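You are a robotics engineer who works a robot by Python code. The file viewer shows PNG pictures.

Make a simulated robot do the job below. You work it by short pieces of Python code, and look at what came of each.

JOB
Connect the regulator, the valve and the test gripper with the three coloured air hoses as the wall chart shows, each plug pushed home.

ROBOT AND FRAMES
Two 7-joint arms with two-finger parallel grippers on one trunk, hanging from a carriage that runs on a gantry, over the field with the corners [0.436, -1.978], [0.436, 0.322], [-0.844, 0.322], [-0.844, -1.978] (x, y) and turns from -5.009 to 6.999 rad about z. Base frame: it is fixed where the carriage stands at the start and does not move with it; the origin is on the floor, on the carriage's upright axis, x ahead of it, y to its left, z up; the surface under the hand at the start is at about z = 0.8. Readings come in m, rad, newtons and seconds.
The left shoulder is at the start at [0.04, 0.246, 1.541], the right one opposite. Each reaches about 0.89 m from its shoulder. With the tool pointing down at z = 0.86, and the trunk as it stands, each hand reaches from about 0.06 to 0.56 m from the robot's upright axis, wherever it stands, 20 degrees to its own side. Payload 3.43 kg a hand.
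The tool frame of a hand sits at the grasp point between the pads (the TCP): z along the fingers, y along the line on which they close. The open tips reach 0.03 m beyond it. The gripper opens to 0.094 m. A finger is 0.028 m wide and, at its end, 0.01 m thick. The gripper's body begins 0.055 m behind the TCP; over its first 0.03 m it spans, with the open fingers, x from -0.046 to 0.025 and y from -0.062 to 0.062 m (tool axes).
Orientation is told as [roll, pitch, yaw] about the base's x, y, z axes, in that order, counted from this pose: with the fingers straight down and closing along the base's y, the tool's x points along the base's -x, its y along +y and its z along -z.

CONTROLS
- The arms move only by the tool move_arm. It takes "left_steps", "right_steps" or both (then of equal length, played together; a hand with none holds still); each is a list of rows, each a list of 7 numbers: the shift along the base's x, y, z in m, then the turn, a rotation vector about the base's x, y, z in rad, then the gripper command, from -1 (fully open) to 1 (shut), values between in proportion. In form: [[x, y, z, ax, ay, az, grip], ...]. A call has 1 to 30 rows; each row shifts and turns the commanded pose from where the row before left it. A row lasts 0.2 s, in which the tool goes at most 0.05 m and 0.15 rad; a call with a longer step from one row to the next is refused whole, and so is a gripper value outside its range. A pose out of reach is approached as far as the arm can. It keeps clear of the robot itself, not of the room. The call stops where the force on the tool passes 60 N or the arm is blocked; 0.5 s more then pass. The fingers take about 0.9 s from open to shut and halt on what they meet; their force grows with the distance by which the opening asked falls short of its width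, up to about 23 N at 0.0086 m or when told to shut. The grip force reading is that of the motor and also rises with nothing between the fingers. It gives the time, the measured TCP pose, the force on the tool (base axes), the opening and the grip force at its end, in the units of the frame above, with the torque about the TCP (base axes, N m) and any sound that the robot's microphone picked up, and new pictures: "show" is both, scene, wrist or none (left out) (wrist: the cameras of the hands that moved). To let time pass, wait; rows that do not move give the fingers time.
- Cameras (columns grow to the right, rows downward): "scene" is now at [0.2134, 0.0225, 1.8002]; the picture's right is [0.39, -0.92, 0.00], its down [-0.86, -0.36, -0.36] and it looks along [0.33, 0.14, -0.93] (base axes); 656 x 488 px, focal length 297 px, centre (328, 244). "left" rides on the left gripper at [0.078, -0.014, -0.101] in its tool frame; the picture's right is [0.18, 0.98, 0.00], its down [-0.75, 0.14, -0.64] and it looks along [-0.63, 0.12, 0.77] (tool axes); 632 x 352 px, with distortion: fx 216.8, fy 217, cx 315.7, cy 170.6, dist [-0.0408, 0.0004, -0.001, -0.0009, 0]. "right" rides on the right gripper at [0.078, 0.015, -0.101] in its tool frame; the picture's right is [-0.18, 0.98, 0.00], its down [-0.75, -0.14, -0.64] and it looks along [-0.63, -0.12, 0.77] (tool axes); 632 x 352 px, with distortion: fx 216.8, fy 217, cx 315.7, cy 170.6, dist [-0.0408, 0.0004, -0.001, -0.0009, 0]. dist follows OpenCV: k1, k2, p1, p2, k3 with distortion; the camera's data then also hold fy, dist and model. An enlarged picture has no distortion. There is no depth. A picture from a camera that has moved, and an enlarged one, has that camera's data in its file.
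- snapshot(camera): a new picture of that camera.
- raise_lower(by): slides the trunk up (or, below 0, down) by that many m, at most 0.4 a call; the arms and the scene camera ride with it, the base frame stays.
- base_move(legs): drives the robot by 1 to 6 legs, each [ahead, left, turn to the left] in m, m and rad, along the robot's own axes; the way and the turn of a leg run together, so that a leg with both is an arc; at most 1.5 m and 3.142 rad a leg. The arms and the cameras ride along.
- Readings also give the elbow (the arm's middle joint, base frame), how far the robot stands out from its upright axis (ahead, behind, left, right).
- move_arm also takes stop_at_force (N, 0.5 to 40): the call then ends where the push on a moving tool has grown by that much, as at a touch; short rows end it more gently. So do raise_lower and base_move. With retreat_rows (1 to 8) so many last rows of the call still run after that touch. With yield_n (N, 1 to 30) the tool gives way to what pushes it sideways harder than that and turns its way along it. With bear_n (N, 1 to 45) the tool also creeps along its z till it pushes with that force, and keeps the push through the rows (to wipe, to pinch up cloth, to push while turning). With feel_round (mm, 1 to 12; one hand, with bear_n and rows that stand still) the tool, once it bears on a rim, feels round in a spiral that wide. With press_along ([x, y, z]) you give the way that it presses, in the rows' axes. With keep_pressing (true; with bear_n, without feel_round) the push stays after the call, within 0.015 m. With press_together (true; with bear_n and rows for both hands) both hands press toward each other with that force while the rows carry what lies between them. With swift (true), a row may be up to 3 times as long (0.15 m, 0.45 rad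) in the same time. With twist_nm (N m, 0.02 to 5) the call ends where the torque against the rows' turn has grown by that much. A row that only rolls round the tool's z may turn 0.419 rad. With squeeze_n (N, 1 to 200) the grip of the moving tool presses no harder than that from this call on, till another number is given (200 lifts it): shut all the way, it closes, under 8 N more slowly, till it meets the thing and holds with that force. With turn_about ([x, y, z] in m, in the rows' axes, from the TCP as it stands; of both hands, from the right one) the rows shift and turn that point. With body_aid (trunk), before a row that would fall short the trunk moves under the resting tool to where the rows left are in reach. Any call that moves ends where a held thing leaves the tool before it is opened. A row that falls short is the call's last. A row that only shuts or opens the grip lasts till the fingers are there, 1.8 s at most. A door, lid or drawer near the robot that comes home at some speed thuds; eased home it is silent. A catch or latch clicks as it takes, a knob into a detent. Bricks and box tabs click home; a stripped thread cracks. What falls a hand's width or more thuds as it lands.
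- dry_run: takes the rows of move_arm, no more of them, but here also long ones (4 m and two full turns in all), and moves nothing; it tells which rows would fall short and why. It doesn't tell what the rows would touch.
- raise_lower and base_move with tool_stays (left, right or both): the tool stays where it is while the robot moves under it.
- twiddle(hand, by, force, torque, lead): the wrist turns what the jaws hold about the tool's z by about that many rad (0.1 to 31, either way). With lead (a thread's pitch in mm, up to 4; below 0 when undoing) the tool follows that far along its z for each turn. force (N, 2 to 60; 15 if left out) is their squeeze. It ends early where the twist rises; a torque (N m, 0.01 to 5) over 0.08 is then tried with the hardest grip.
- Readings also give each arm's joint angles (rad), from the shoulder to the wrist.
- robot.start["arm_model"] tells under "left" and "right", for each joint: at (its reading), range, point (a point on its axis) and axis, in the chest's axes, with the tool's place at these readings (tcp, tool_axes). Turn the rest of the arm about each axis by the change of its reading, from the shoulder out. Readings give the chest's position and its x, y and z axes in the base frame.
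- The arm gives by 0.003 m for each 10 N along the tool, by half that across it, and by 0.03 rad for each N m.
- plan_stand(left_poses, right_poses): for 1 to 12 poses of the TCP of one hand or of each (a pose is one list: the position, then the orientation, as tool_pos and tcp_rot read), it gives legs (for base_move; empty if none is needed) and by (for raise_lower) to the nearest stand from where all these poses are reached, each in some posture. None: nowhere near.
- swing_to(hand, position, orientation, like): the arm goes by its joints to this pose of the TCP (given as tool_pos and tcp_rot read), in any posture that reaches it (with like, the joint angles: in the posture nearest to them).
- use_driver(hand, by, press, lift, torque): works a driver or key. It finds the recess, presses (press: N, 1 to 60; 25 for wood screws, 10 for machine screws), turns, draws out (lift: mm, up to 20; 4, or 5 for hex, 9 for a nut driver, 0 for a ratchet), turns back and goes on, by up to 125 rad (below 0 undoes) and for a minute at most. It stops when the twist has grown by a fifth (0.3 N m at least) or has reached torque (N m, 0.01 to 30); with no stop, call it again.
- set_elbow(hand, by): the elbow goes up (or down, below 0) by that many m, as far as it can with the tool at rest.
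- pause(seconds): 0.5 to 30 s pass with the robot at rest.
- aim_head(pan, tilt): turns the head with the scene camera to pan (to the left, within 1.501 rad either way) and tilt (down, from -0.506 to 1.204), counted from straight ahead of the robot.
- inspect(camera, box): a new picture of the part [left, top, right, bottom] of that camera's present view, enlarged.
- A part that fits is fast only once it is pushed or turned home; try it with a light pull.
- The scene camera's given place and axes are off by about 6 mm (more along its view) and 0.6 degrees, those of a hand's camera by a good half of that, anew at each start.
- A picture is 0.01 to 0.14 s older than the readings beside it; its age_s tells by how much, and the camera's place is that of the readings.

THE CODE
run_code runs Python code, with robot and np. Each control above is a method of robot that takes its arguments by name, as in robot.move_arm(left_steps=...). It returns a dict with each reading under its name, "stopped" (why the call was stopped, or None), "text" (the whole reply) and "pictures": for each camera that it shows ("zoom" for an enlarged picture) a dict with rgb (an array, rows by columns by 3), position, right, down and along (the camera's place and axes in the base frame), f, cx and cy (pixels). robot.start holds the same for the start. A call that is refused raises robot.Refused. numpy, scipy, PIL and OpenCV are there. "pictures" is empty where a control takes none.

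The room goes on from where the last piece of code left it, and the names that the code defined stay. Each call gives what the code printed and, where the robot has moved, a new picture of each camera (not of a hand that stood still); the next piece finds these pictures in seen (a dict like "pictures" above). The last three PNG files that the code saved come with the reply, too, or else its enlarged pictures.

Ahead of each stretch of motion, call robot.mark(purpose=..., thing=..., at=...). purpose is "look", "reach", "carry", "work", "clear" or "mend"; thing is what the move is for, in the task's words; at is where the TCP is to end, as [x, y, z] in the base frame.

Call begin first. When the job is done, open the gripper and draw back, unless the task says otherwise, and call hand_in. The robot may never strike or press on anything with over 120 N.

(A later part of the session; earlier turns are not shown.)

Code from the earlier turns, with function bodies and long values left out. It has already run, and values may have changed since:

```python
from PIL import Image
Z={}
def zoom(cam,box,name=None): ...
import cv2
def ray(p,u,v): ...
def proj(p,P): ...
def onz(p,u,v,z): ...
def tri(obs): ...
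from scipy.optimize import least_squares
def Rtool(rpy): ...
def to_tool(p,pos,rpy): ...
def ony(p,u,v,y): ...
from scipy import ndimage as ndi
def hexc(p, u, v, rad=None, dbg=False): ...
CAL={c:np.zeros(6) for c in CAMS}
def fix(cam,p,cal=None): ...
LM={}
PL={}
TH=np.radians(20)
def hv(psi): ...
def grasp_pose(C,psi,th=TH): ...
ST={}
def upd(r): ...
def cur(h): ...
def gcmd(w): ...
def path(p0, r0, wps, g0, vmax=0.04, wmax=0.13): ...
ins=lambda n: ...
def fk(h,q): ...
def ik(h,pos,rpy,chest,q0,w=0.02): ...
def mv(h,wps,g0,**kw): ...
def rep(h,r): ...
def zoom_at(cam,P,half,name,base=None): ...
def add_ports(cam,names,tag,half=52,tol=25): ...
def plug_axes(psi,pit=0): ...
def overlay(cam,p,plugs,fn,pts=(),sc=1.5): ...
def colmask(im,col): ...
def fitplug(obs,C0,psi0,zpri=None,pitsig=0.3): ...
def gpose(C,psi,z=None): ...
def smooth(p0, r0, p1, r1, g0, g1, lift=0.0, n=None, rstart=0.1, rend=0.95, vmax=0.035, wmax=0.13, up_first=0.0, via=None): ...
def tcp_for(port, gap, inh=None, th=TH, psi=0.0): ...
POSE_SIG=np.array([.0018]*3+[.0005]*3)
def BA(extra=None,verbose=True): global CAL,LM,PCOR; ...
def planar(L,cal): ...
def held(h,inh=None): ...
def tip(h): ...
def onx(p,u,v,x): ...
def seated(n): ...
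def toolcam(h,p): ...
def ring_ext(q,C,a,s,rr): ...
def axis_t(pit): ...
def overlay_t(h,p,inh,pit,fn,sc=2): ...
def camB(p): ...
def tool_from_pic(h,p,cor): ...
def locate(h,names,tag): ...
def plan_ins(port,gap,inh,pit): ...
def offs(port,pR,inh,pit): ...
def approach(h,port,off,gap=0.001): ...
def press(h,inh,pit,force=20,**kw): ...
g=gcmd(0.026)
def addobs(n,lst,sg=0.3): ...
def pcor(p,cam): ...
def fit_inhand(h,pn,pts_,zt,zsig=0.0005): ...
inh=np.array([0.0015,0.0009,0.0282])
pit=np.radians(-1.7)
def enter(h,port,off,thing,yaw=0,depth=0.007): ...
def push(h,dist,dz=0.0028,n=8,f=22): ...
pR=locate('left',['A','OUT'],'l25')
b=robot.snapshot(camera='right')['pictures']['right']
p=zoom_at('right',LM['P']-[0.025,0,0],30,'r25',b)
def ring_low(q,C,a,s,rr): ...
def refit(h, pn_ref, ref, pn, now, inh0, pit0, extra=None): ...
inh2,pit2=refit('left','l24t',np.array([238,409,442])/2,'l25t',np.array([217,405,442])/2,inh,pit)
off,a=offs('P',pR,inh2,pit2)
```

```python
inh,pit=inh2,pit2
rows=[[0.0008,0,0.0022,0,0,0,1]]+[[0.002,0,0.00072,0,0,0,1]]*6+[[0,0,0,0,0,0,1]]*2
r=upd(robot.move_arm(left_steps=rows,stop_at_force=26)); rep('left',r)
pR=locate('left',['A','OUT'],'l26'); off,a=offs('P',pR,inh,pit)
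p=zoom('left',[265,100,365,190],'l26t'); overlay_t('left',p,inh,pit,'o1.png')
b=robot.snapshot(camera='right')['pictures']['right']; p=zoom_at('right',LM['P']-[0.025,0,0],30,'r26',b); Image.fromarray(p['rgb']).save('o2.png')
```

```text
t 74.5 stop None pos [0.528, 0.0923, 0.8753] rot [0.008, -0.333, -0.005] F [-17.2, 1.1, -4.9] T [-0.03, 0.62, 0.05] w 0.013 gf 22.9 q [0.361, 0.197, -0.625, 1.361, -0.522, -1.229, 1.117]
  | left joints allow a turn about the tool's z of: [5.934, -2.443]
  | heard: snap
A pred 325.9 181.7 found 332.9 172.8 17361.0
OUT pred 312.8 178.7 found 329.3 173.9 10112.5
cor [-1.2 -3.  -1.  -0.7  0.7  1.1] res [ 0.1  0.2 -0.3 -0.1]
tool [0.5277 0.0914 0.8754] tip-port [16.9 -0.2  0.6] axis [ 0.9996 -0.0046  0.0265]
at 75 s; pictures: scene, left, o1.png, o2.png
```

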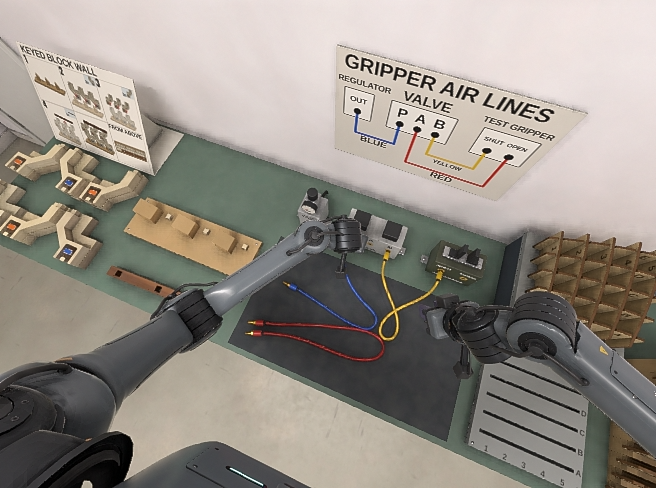

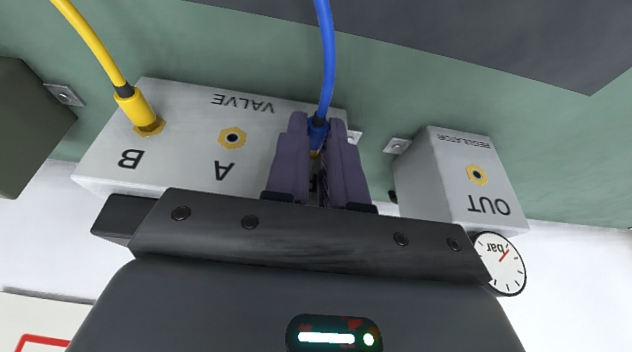

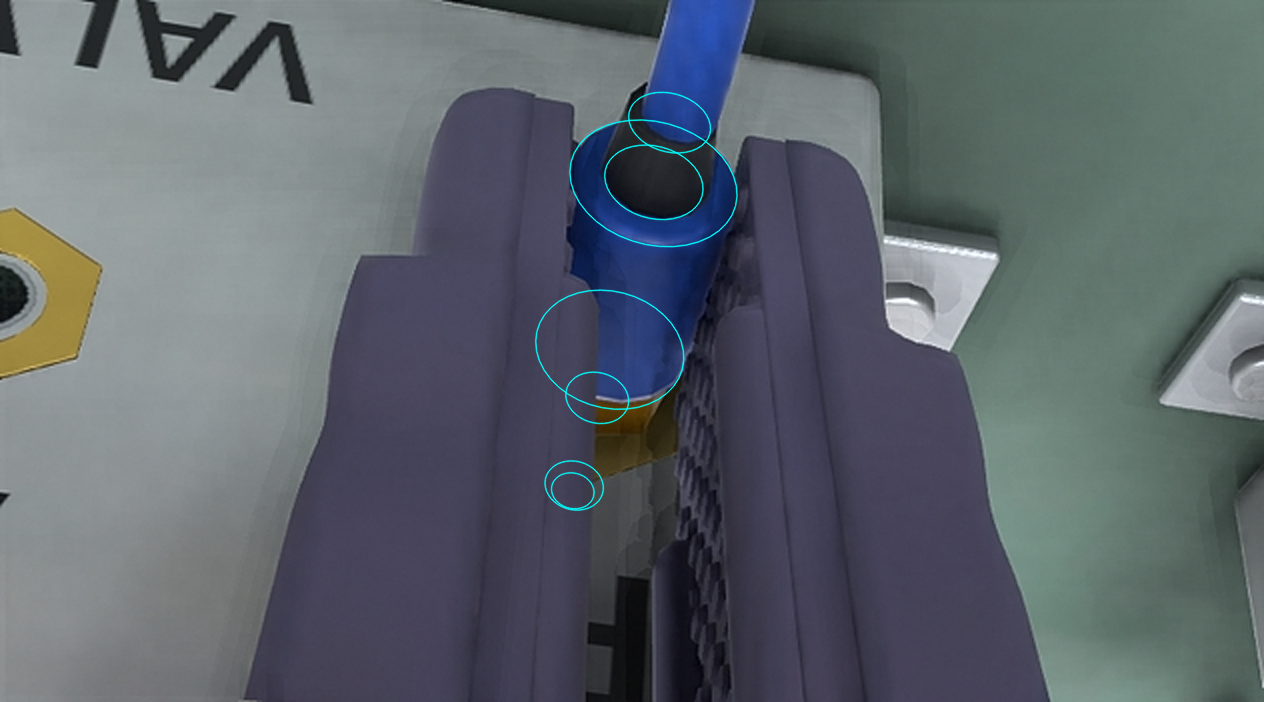

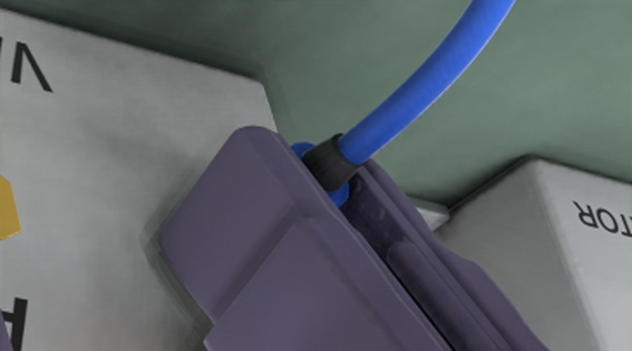

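```python
def pull(h,target=5.5):
    F=np.array(ST[h+'_force']); dx=-(target-F[0])*0.00066; dz=0.33*dx+F[2]*0.0002
    r=upd(robot.move_arm(**{h+'_steps':[[float(dx/4),0,float(dz/4),0,0,0,1]]*4+[[0,0,0,0,0,0,1]]*2})); rep(h,r); return r
robot.mark(purpose='work',thing='light pull on blue plug in P',at=[float(x) for x in cur('left')[0]-[0.001,0,0]])
pull('left')
pR=locate('left',['A','OUT'],'l27'); off,a=offs('P',pR,inh,pit)
p=zoom('left',[265,100,365,190],'l27t'); overlay_t('left',p,inh,pit,'o1.png')
zoom('scene',[268,267,318,305],'s27'); Image.fromarray(Z['s27']['rgb']).save('o2.png')
zoom('scene',[235,240,435,390],'s27b'); Image.fromarray(Z['s27b']['rgb']).save('o3.png')
```

```text
t 75.8 stop None pos [0.5264, 0.093, 0.8739] rot [0.005, -0.361, 0.0] F [3.2, 0.9, -4.8] T [0.01, 0.13, 0.04] w 0.013 gf 23.4 q [0.347, 0.225, -0.661, 1.393, -0.478, -1.206, 1.126]
  | left joints allow a turn about the tool's z of: [5.934, -2.443]
A pred 324.7 180.9 found 328.0 167.3 17713.5
OUT pred 308.9 178.7 found 313.9 167.9 10233.0
cor [-2.4 -0.9 -0.2 -0.3  1.2  0.2] res [-0.   0.2 -0.1  0.1]
tool [0.527  0.0913 0.875 ] tip-port [16.9 -0.2  1.3] axis [0.9984 0.0012 0.0558]
at 76 s; pictures: scene, right, o1.png, o2.png, o3.png
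```

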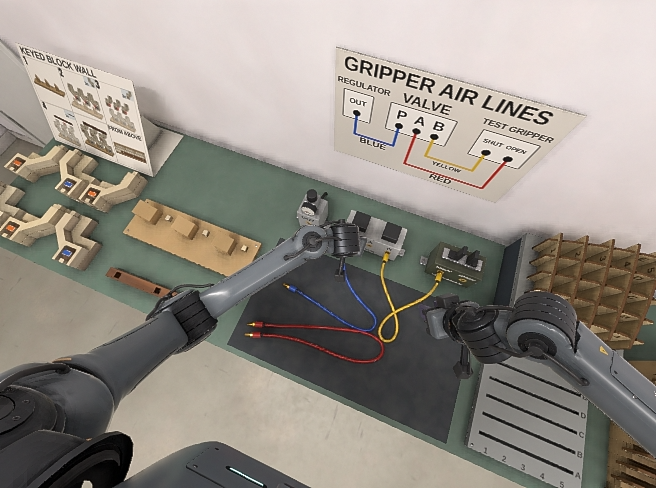

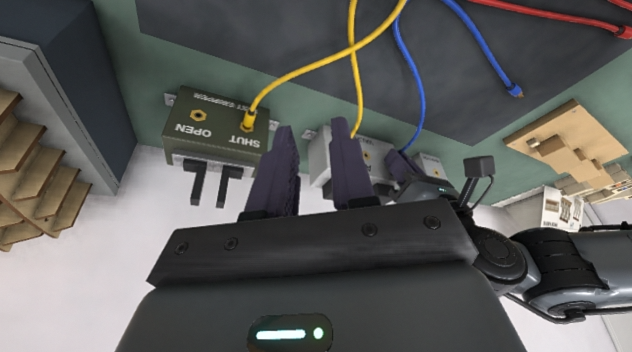

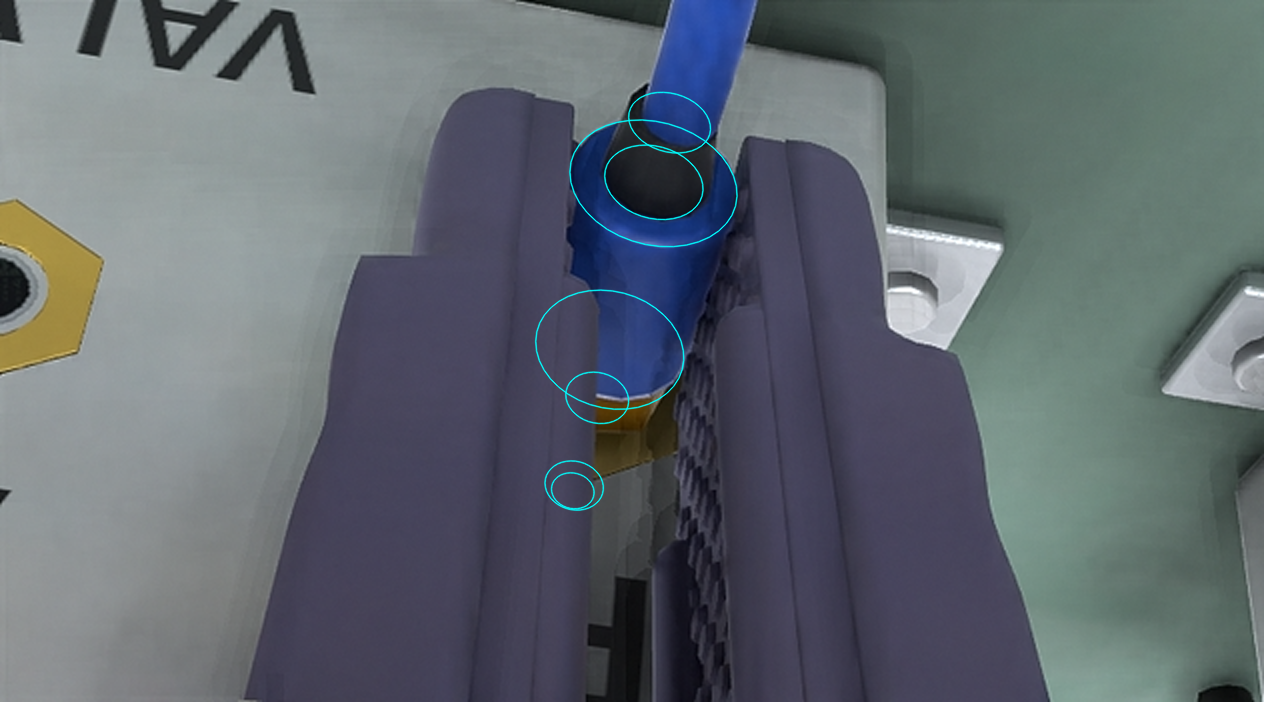

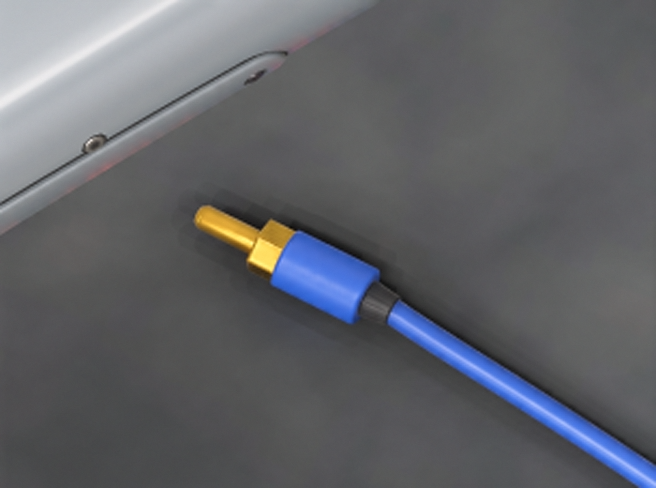

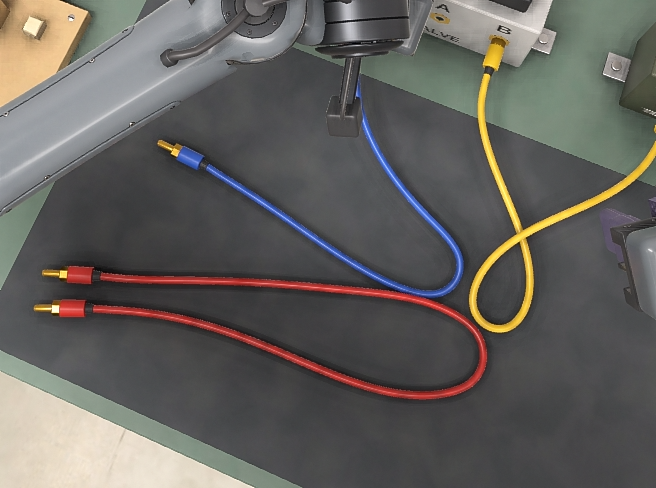

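```python
B1=fitplug([('scene','s27',0.034,197,213),('scene','s27',0.018,255,241),('scene','s27',0.011,283,256),('scene','s27',-0.011,368,298)],PL['B1'][0],1.4,zpri=(0.8062,0.0003),pitsig=0.01)
FW=0.0105
gp,gr=gpose(B1[0],B1[1],0.8325); pre=gp+[0,0,0.05]
robot.mark(purpose='clear',thing='blue plug in P',at=[float(x) for x in cur('left')[0]+[-0.02,0,0.05]])
r=upd(robot.move_arm(left_steps=[[0.001,0,-0.0005,0,0,0,g],[0,0,0,0,0,0,g]])); rep('left',r)
p0,r0=cur('left'); rows=smooth(p0,r0,pre,gr,g,g,via=[p0+[-0.02,0,0.075],np.array([0.43,0.19,0.92])],vmax=0.035,wmax=0.14,rstart=0.15,rend=1)
print(len(rows),robot.dry_run(left_steps=rows)['text'])
robot.mark(purpose='reach',thing='second blue plug',at=[float(x) for x in pre])
r=upd(robot.move_arm(left_steps=rows)); rep('left',r)
p=zoom('left',[275,55,385,140],'l28'); overlay('left',p,[B1],'o1.png')
b=robot.snapshot(camera='right')['pictures']['right']; p=zoom_at('right',B1[0],30,'r28',b); overlay('right',p,[B1],'o2.png')
b=robot.snapshot(camera='scene')['pictures']['scene']; p=zoom_at('scene',LM['A'],35,'s28',b); overlay('scene',p,[seated('B'),seated('P')],'o3.png')
```

```text
C [0.3562 0.2006 0.8062] psi 85.9 pit 0.0 res [-0.3 -0.2  0.4  0.4  0.  -0.1 -0.2 -0.1  0.   0. ]
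t 76.7 stop None pos [0.5234, 0.0926, 0.8747] rot [0.004, -0.363, 0.001] F [0.4, -0.1, -0.5] T [-0.04, -0.03, -0.02] w 0.0257 gf 0.1 q [0.346, 0.227, -0.665, 1.398, -0.476, -1.208, 1.127]
  | left joints allow a turn about the tool's z of: [5.934, -2.443]
13 every row is in reach
t 79.7 stop None pos [0.356, 0.1887, 0.8828] rot [-0.004, -0.349, 1.501] F [-0.8, -0.3, 0.2] T [-0.02, -0.02, -0.03] w 0.0257 gf 0.1 q [0.023, 0.384, -0.703, 1.812, 0.113, -1.785, 2.091]
  | left joints allow a turn about the tool's z of: [2.269, -1.571]
at 80 s; pictures: scene, left, o1.png, o2.png, o3.png
```

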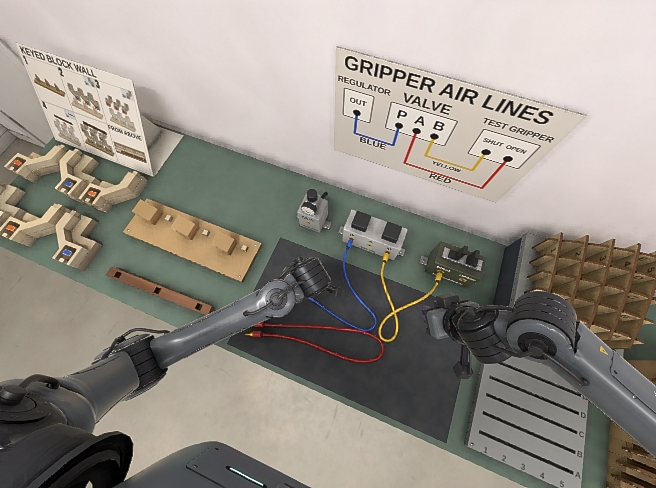

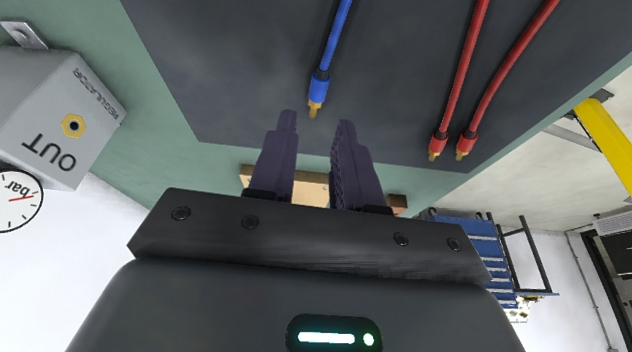

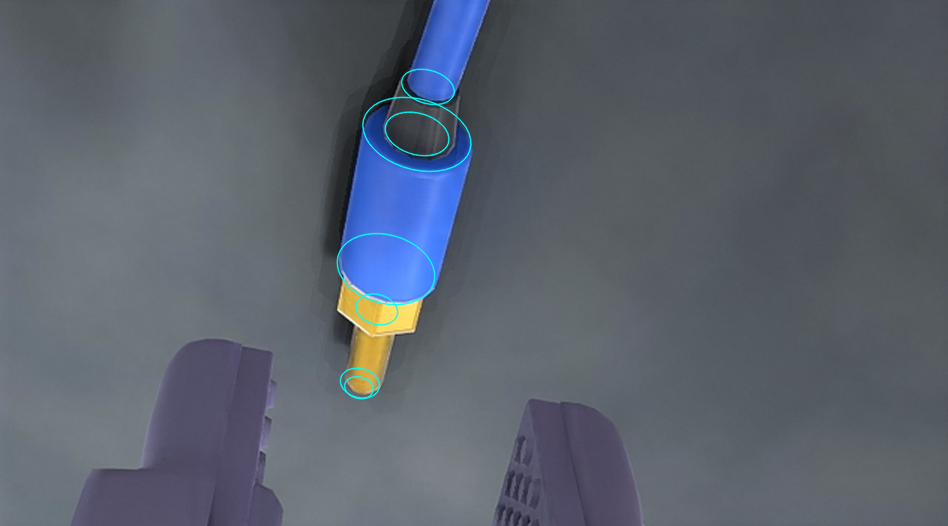

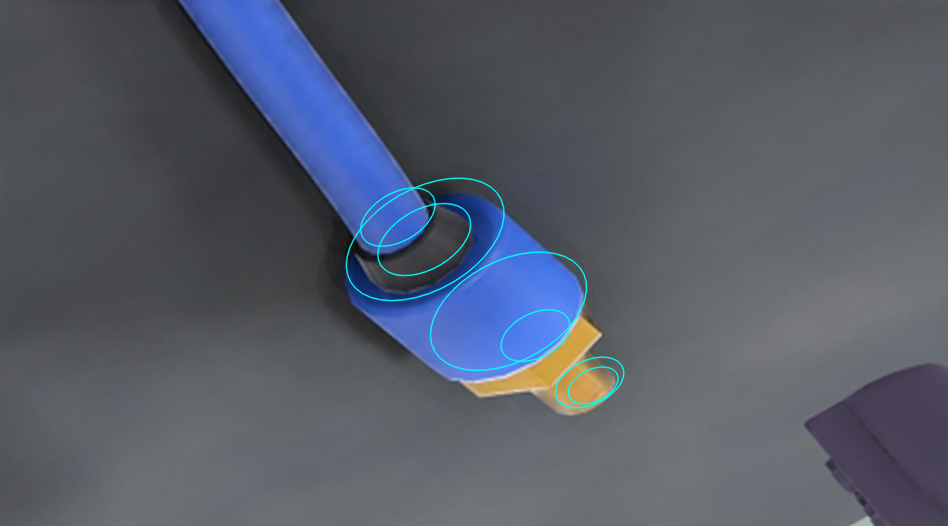

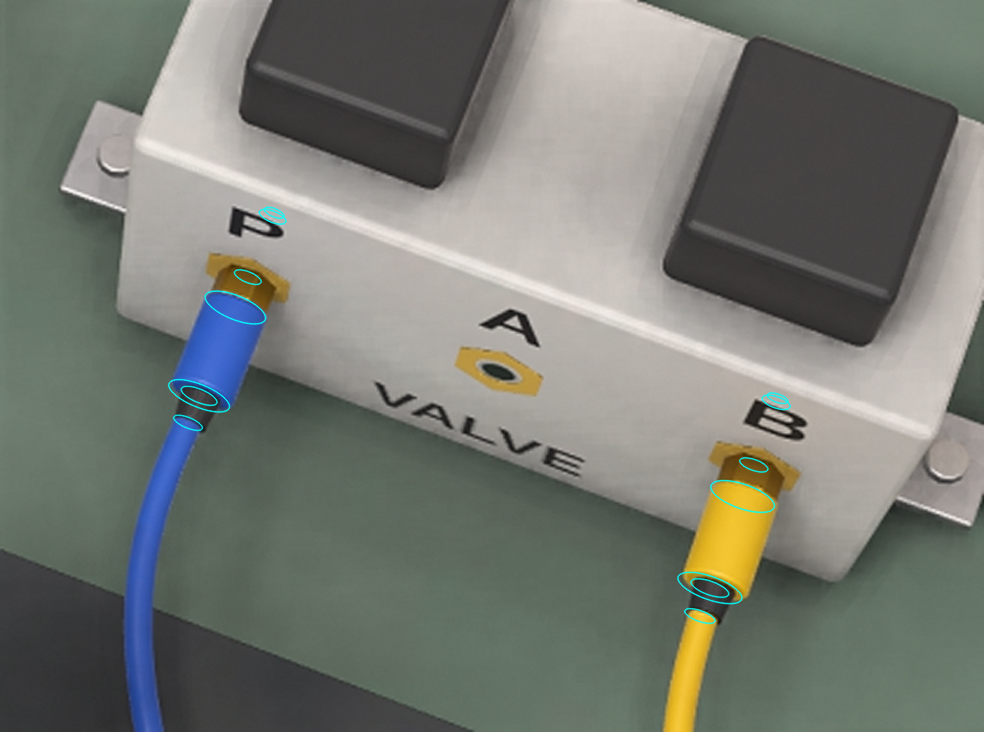

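```python
pl,Rl=tool_from_pic('left',Z['l28'],np.zeros(6)); print(pl,cur('left')[0])
FW=0.010
gp,gr=gpose(B1[0],B1[1],0.8325)
robot.mark(purpose='reach',thing='second blue plug',at=[float(x) for x in gp])
p0=(2*pl+cur('left')[0])/3; r0=cur('left')[1]
rows=path(p0,r0,[(gp+[0,0,0.012],gr,g,0.022),(gp,gr,g,0.006)],g)
r=upd(robot.move_arm(left_steps=rows)); rep('left',r)
p=zoom('left',[265,100,365,190],'l29_open')
pp,rp=cur('left'); print('in tool',Rtool(rp).T@(B1[0]-pp))
if np.linalg.norm(r['left_force'])<8:
    r=upd(robot.move_arm(left_steps=[[0,0,0,0,0,0,1]])); rep('left',r)
    p=zoom('left',[265,100,365,190],'l29_shut')
    inh=np.array([0.0015,0.0009,0.0282]); pit=np.radians(-1.7)
    overlay_t('left',Z['l29_open'],inh,pit,'o1.png'); overlay_t('left',Z['l29_shut'],inh,pit,'o2.png')
```

```text
[0.3559 0.1904 0.8841] [0.356  0.1887 0.8828]
t 80.9 stop None pos [0.3553, 0.1902, 0.8337] rot [-0.003, -0.349, 1.497] F [-1.0, -0.3, 2.4] T [0.0, 0.07, 0.01] w 0.0257 gf 0.2 q [0.03, 0.361, -0.735, 1.66, 0.126, -1.649, 2.1]
  | left joints allow a turn about the tool's z of: [6.283, -1.92]
in tool [-0.0004  0.      0.0294]
t 81.7 stop None pos [0.3548, 0.1899, 0.833] rot [0.0, -0.348, 1.496] F [-2.5, 0.8, 3.5] T [0.02, 0.13, -0.01] w 0.0129 gf 23.2 q [0.028, 0.36, -0.733, 1.66, 0.126, -1.653, 2.098]
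  | left joints allow a turn about the tool's z of: [6.283, -1.92]
at 82 s; pictures: scene, left, o1.png, o2.png
```

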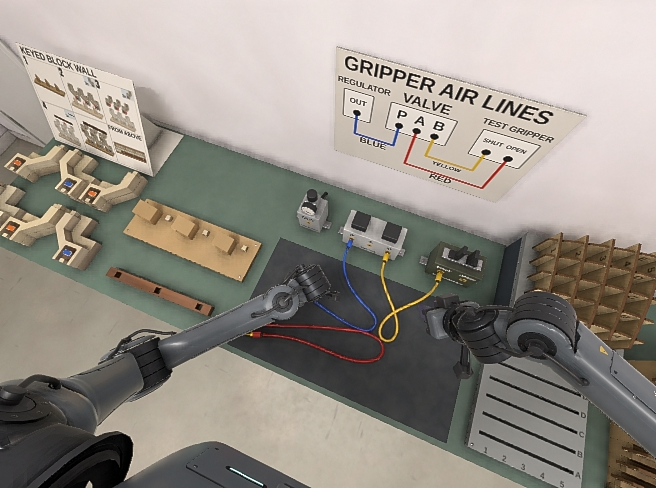

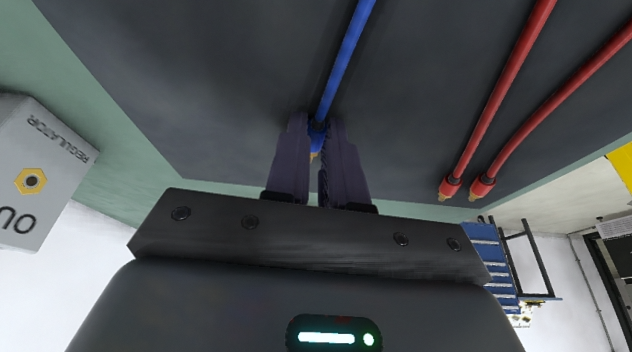

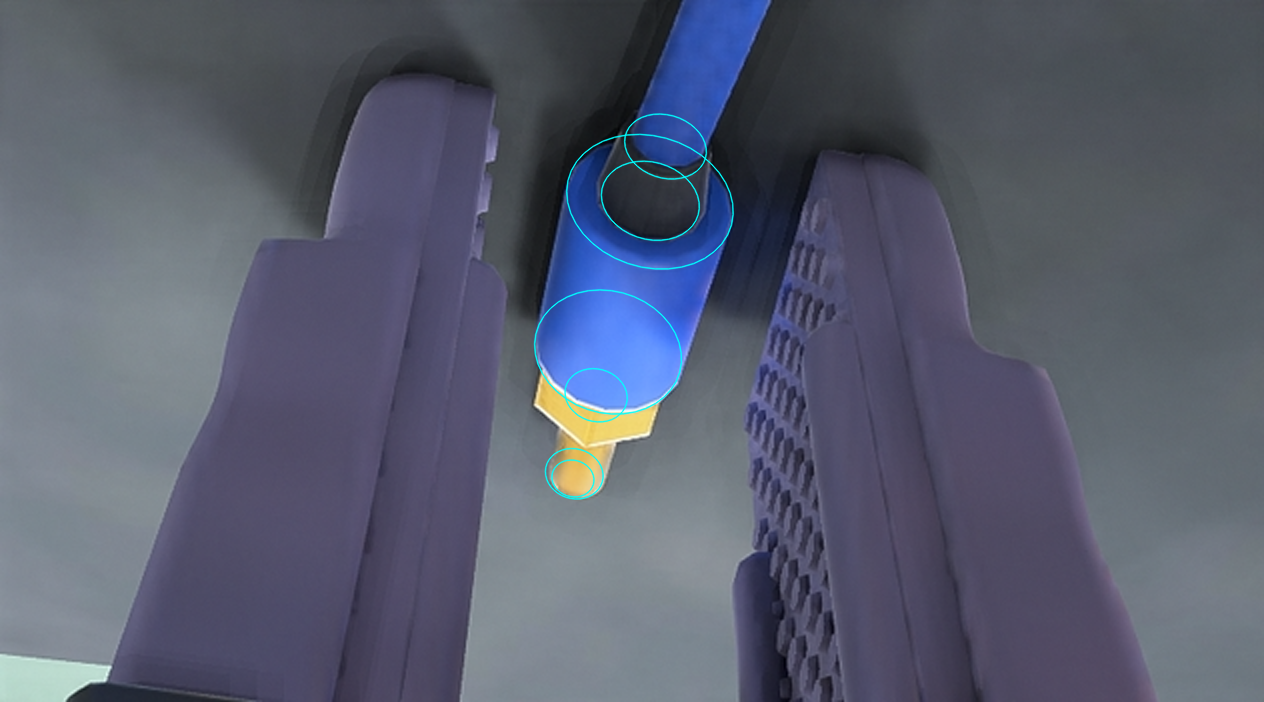

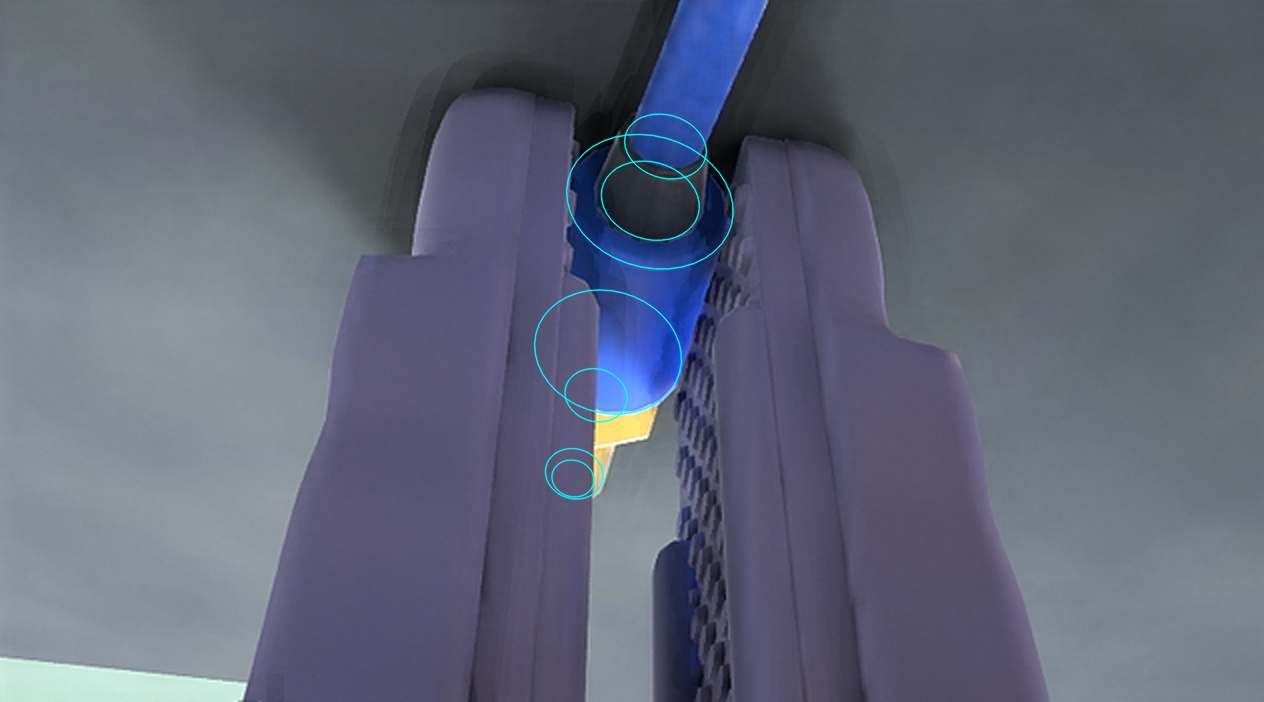

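```python
inh=np.array([0.0009,0.0009,0.0283]); pit=np.radians(-1.7)
p0,r0=cur('left'); p1,r1=plan_ins('OUT',0.012,inh,pit); print(p1,r1)
rows=smooth(p0,r0,p1+[0,0.001,0],r1,1,1,via=[p0+[0.0,0.01,0.06],p1+[-0.05,0.005,0.003]],vmax=0.03,wmax=0.14,rstart=0.05,rend=0.9)
robot.mark(purpose='carry',thing='second blue plug to regulator port OUT',at=[float(x) for x in p1])
r=upd(robot.move_arm(left_steps=rows)); rep('left',r)
pR=locate('left',['A'],'l30'); offs('OUT',pR,inh,pit)
p=zoom('left',[265,100,365,190],'l30t'); overlay_t('left',p,inh,pit,'o1.png')
def hexpts(n,rr=0.0108): return [LM[n]+rr*np.array([0,np.sin(t),np.cos(t)]) for t in np.arange(6)*np.pi/3]+[LM[n]]
p=zoom('left',[190,80,400,200],'l30w'); overlay('left',p,[],'o3.png',hexpts('OUT')+[LM['boltR'],LM['boltVL'],LM['RbotL'],LM['RbotR'],LM['VbotL'],LM['matc']],sc=2)
b=robot.snapshot(camera='right')['pictures']['right']; p=zoom_at('right',LM['OUT']-[0.025,0,0],25,'r30',b)
a=pR[1]@axis_t(pit); overlay('right',p,[(pR[0]+pR[1]@inh,np.arctan2(a[1],a[0]),np.arcsin(a[2]))],'o2.png',[LM['OUT']])
```

```text
[0.496  0.2309 0.8752] [ 0.     -0.3787  0.    ]
t 84.8 stop None pos [0.4961, 0.2336, 0.8752] rot [0.002, -0.378, 0.001] F [0.7, 0.2, 0.5] T [-0.01, 0.0, -0.05] w 0.0129 gf 22.8 q [0.148, 0.44, -0.386, 1.581, -0.689, -1.091, 1.129]
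  | left joints allow a turn about the tool's z of: [5.585, -2.967]
A pred 335.4 184.3 found 338.6 177.0 12545.0
cor [-1.2 -0.5 -1.6 -0.2  0.6 -0.1] res [-0.   0.2]
tool [0.4954 0.2338 0.8752] tip-port [-12.6   3.1   0.1] axis [1.     0.004  0.0008]
at 85 s; pictures: scene, left, o1.png, o3.png, o2.png
```

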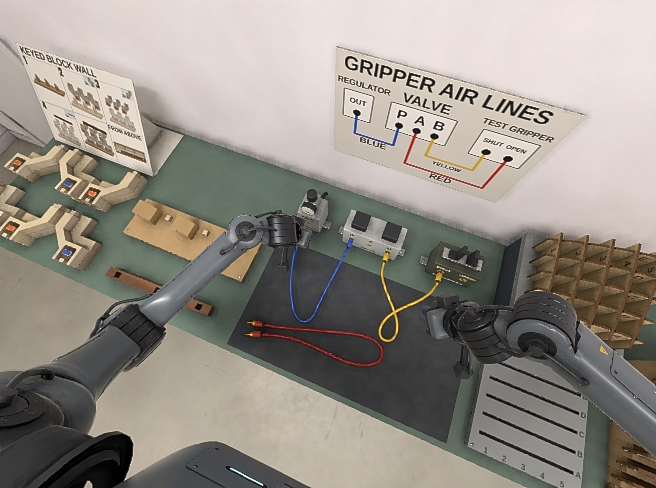

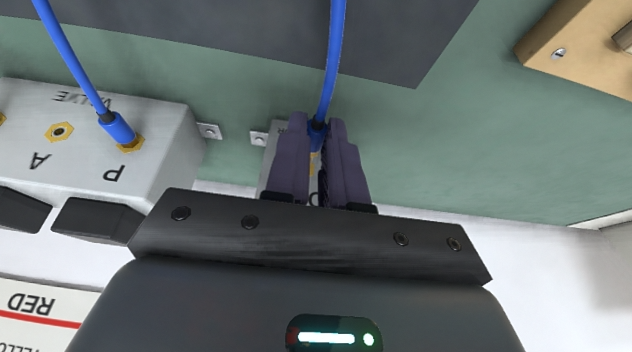

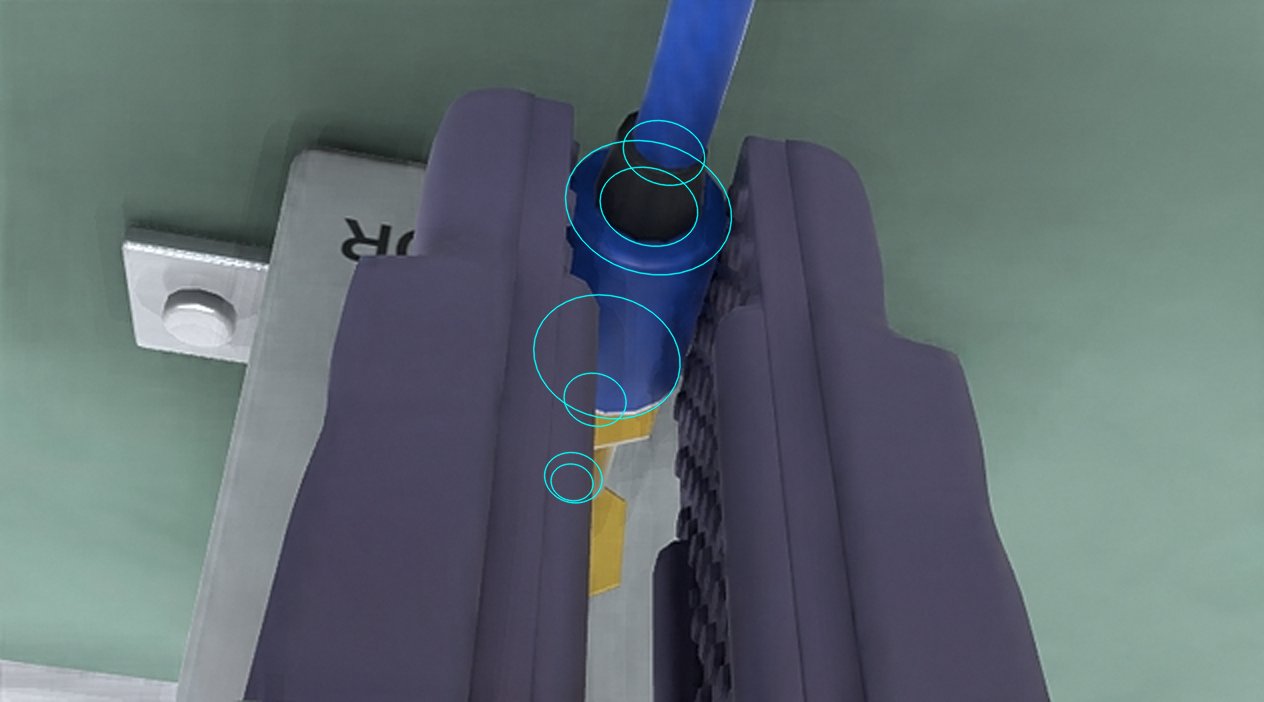

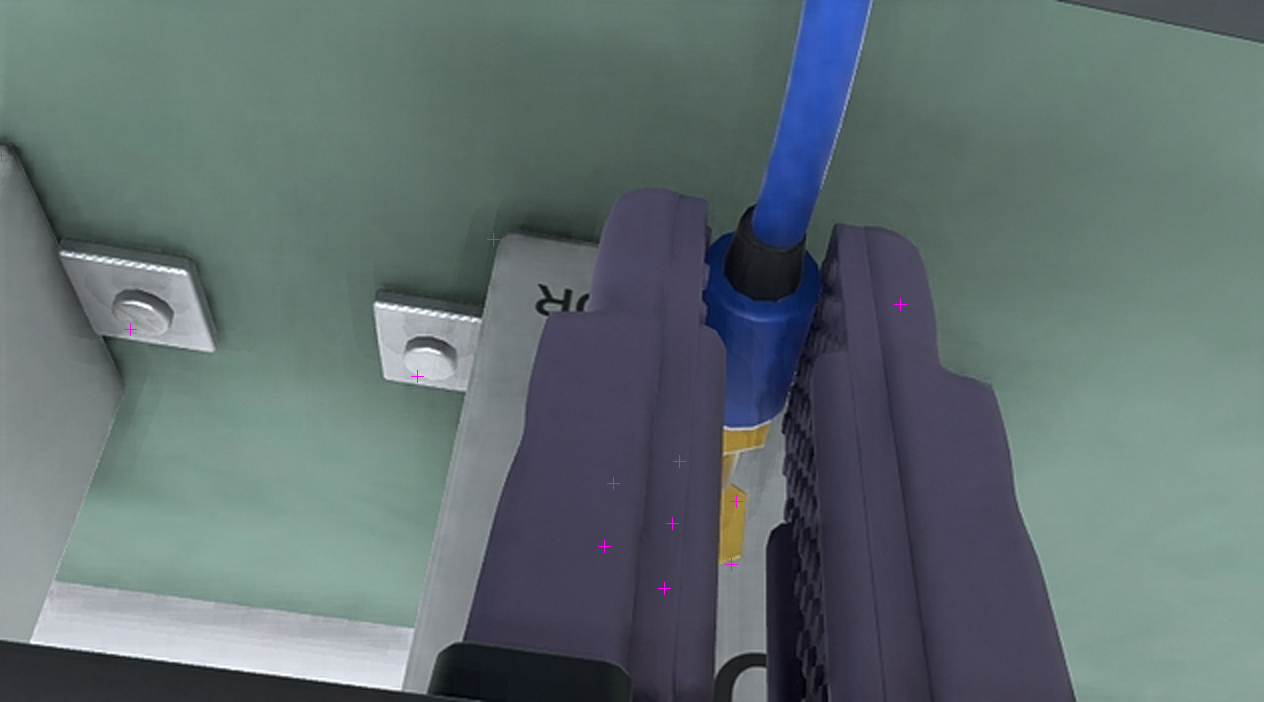

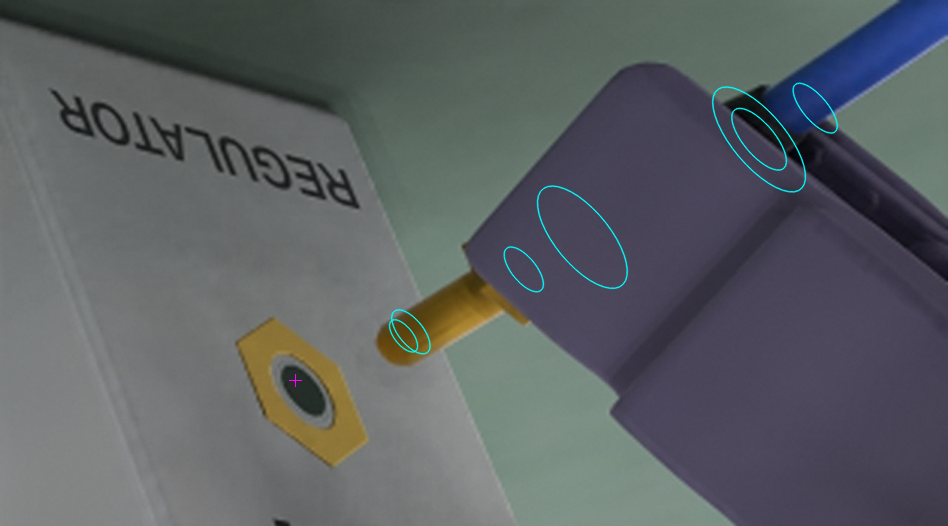

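```python
def hexrad(cam,pn,n):
    p=Z[pn]; q=fix(cam,p); im=p['rgb'].astype(float); m=(im[...,0]-im[...,2]>45)&(im[...,0]>im[...,1])
    lab,k=ndi.label(ndi.binary_closing(m,iterations=2)); i=1+np.argmax(ndi.sum(m,lab,range(1,k+1))); ys,xs=np.nonzero(lab==i)
    hull=cv2.convexHull(np.c_[xs,ys].astype(np.float32))[:,0]; P=np.array([onx(q,u,v,LM[n][0]) for u,v in hull])[:,1:]
    A=cv2.contourArea((P*1000).astype(np.float32)); c=P.mean(0); j=np.argmax(np.linalg.norm(P-c,axis=1))
    return np.sqrt(A/2.598), np.degrees(np.arctan2(*(P[j]-c)))%60
print(hexrad('left','l23A','A'),hexrad('left','l23OUT','OUT'),hexrad('left','l24OUT','OUT'))
RH=hexrad('left','l24OUT','OUT')[0]/1000
def locate2(h,obs):
    def f(x):
        r=[]
        for p,P,u,v,sg in obs: r+=list((proj(fix(h,p,CAL[h]+x),P)-[u,v])*216.8/p['f']/sg)
        return np.r_[r,x/POSE_SIG/1.3]
    s=least_squares(f,np.zeros(6),x_scale=1e-3); print('cor',(s.x*1e3).round(1),'res',s.fun[:-6].round(1))
    return tool_from_pic(h,obs[0][0],s.x)
hp=hexpts('OUT',RH+0.0001)
pR=locate2('left',[(Z['l30A'],LM['A'],338.6,177.0,0.2),(Z['l30t'],hp[2],626/2,501/2,0.2),(Z['l30t'],hp[1],620/2,585/2,0.2)]); off,a=offs('OUT',pR,inh,pit)
# right camera: tip ray relative to the port
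q=fix('right',Z['r30']); uu,vv,_,_=hexc(Z['r30'],202,260); sh=np.array([uu,vv])-proj(q,LM['OUT'])
tp=pR[0]+pR[1]@(inh+0.0312*axis_t(pit)); print('pred tip centre',(proj(q,tp)+sh)*1.5,'seen (400,343)')
for ax in np.eye(3): print((proj(q,tp+ax*1e-3)-proj(q,tp))*1.5)
```

```text
(np.float64(10.59890700026149), np.float64(0.04809459571140451)) (np.float64(10.62175570635607), np.float64(0.7456483247468952)) (np.float64(10.621474670666922), np.float64(55.437149412900425))
cor [-2.1 -1.   0.4 -1.5  0.7  1. ] res [ 0.3 -0.  -0.1 -0.2 -0.8  0.5]
tool [0.4967 0.2326 0.8749] tip-port [-11.3   1.9  -0.1] axis [1.     0.0028 0.0014]
pred tip centre [413.7072 337.1647] seen (400,343)
[-7.3602  4.0591]
[5.6096 1.4285]
[3.0217 7.209 ]
at 85 s; pictures: none, as the robot has not moved
```

```python
r=enter('left','OUT',np.array([-0.0108,0.0017,-0.0001]),'push blue plug home in OUT',depth=0.003)
p=zoom('left',[265,100,365,190],'l31t'); overlay_t('left',p,inh,pit,'o1.png')
b=robot.snapshot(camera='right')['pictures']['right']; p=zoom_at('right',LM['OUT']-[0.025,0,0],25,'r31',b); Image.fromarray(p['rgb']).save('o2.png')
pR=locate('left',['A'],'l31'); off,a=offs('OUT',pR,inh,pit)
```

```text
t 86.5 stop None pos [0.5087, 0.2305, 0.8733] rot [0.004, -0.376, 0.001] F [-4.3, 1.2, 1.3] T [-0.01, 0.04, 0.05] w 0.0129 gf 22.9 q [0.195, 0.431, -0.414, 1.531, -0.689, -1.08, 1.14]
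  | left joints allow a turn about the tool's z of: [5.585, -2.793]
A pred 280.6 184.3 found 310.5 187.8 13813.0
cor [ 0.5 -4.5 -0.3 -0.8 -0.  -1.1] res [-0.2 -0. ]
tool [0.5097 0.23   0.8738] tip-port [ 1.7 -0.7 -1.4] axis [ 1.      0.0023 -0.0016]
at 87 s; pictures: scene, left, o1.png, o2.png
```

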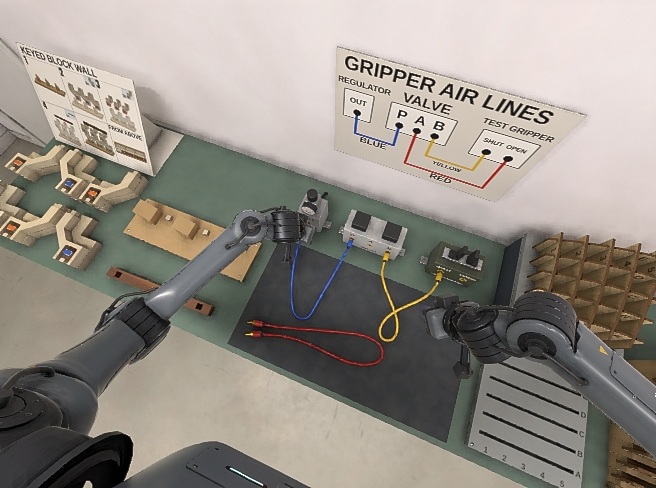

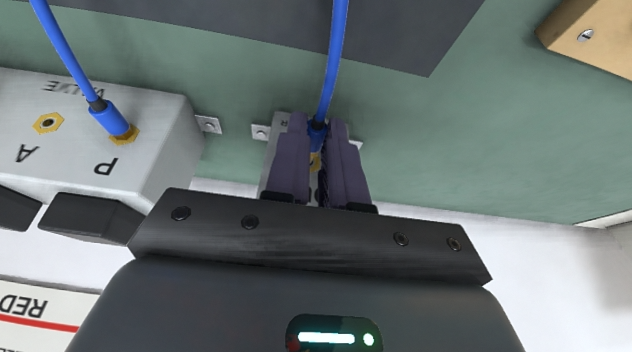

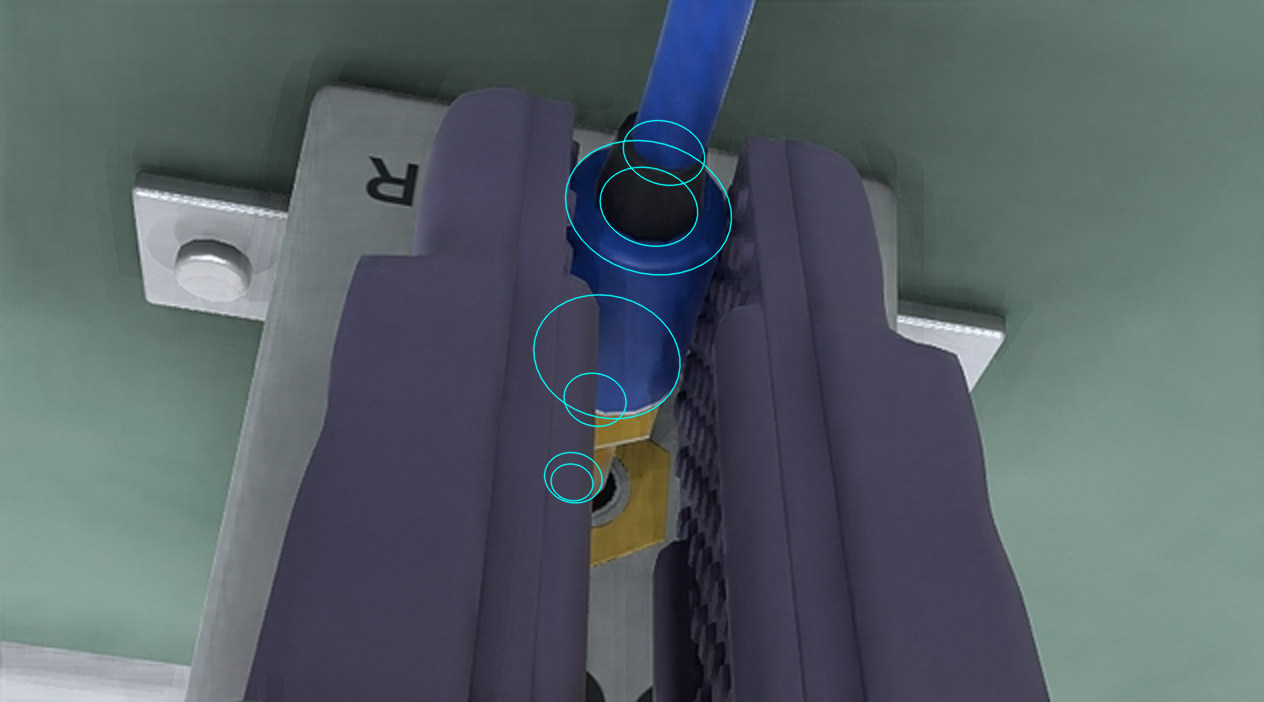

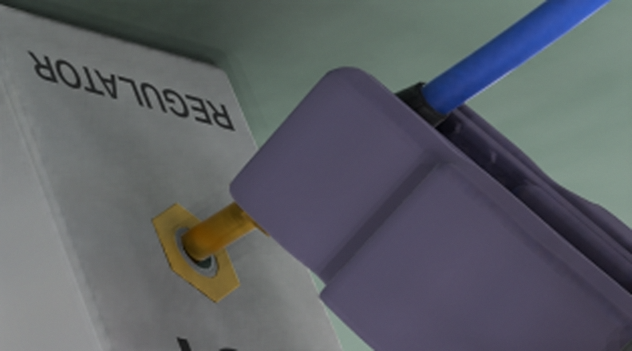

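```python
def home_rows(dy=0,dz0=0,slide=0.009,first=0.0):
    return [[first,dy,dz0,0,0,0,1],[0.003,0,0.0011,0,-0.008,0,1]]+[[slide/3,0,0.0001,0,0,0,1]]*3+[[0.0024,0,0.00095,0,-0.005,0,1]]*3+[[0.0024,0,0,0,0,0,1]]*2+[[0,0,0,0,0,0,1]]*2
r=upd(robot.move_arm(left_steps=home_rows(0.0007,0.0016),stop_at_force=26)); rep('left',r)
p=zoom('left',[265,100,365,190],'l32t'); overlay_t('left',p,inh,pit,'o1.png')
b=robot.snapshot(camera='right')['pictures']['right']; p=zoom_at('right',LM['OUT']-[0.025,0,0],25,'r32',b); Image.fromarray(p['rgb']).save('o2.png')
pR=locate('left',['A'],'l32'); off,a=offs('OUT',pR,inh,pit)
```

```text
t 89.1 stop None pos [0.5222, 0.2301, 0.874] rot [0.009, -0.376, -0.011] F [-18.9, 0.0, 0.4] T [0.02, 0.54, 0.05] w 0.0129 gf 22.5 q [0.241, 0.415, -0.414, 1.478, -0.693, -1.072, 1.115]
  | left joints allow a turn about the tool's z of: [5.585, -2.793]
  | heard: snap
A pred 208.3 180.7 found 222.3 175.7 15414.5
cor [-0.7 -1.9 -1.5 -0.4  0.5 -0.5] res [-0.1  0.1]
tool [0.5229 0.2317 0.8757] tip-port [14.9  0.7  0.5] axis [ 1.     -0.0066 -0.0002]
at 89 s; pictures: scene, left, o1.png, o2.png
```

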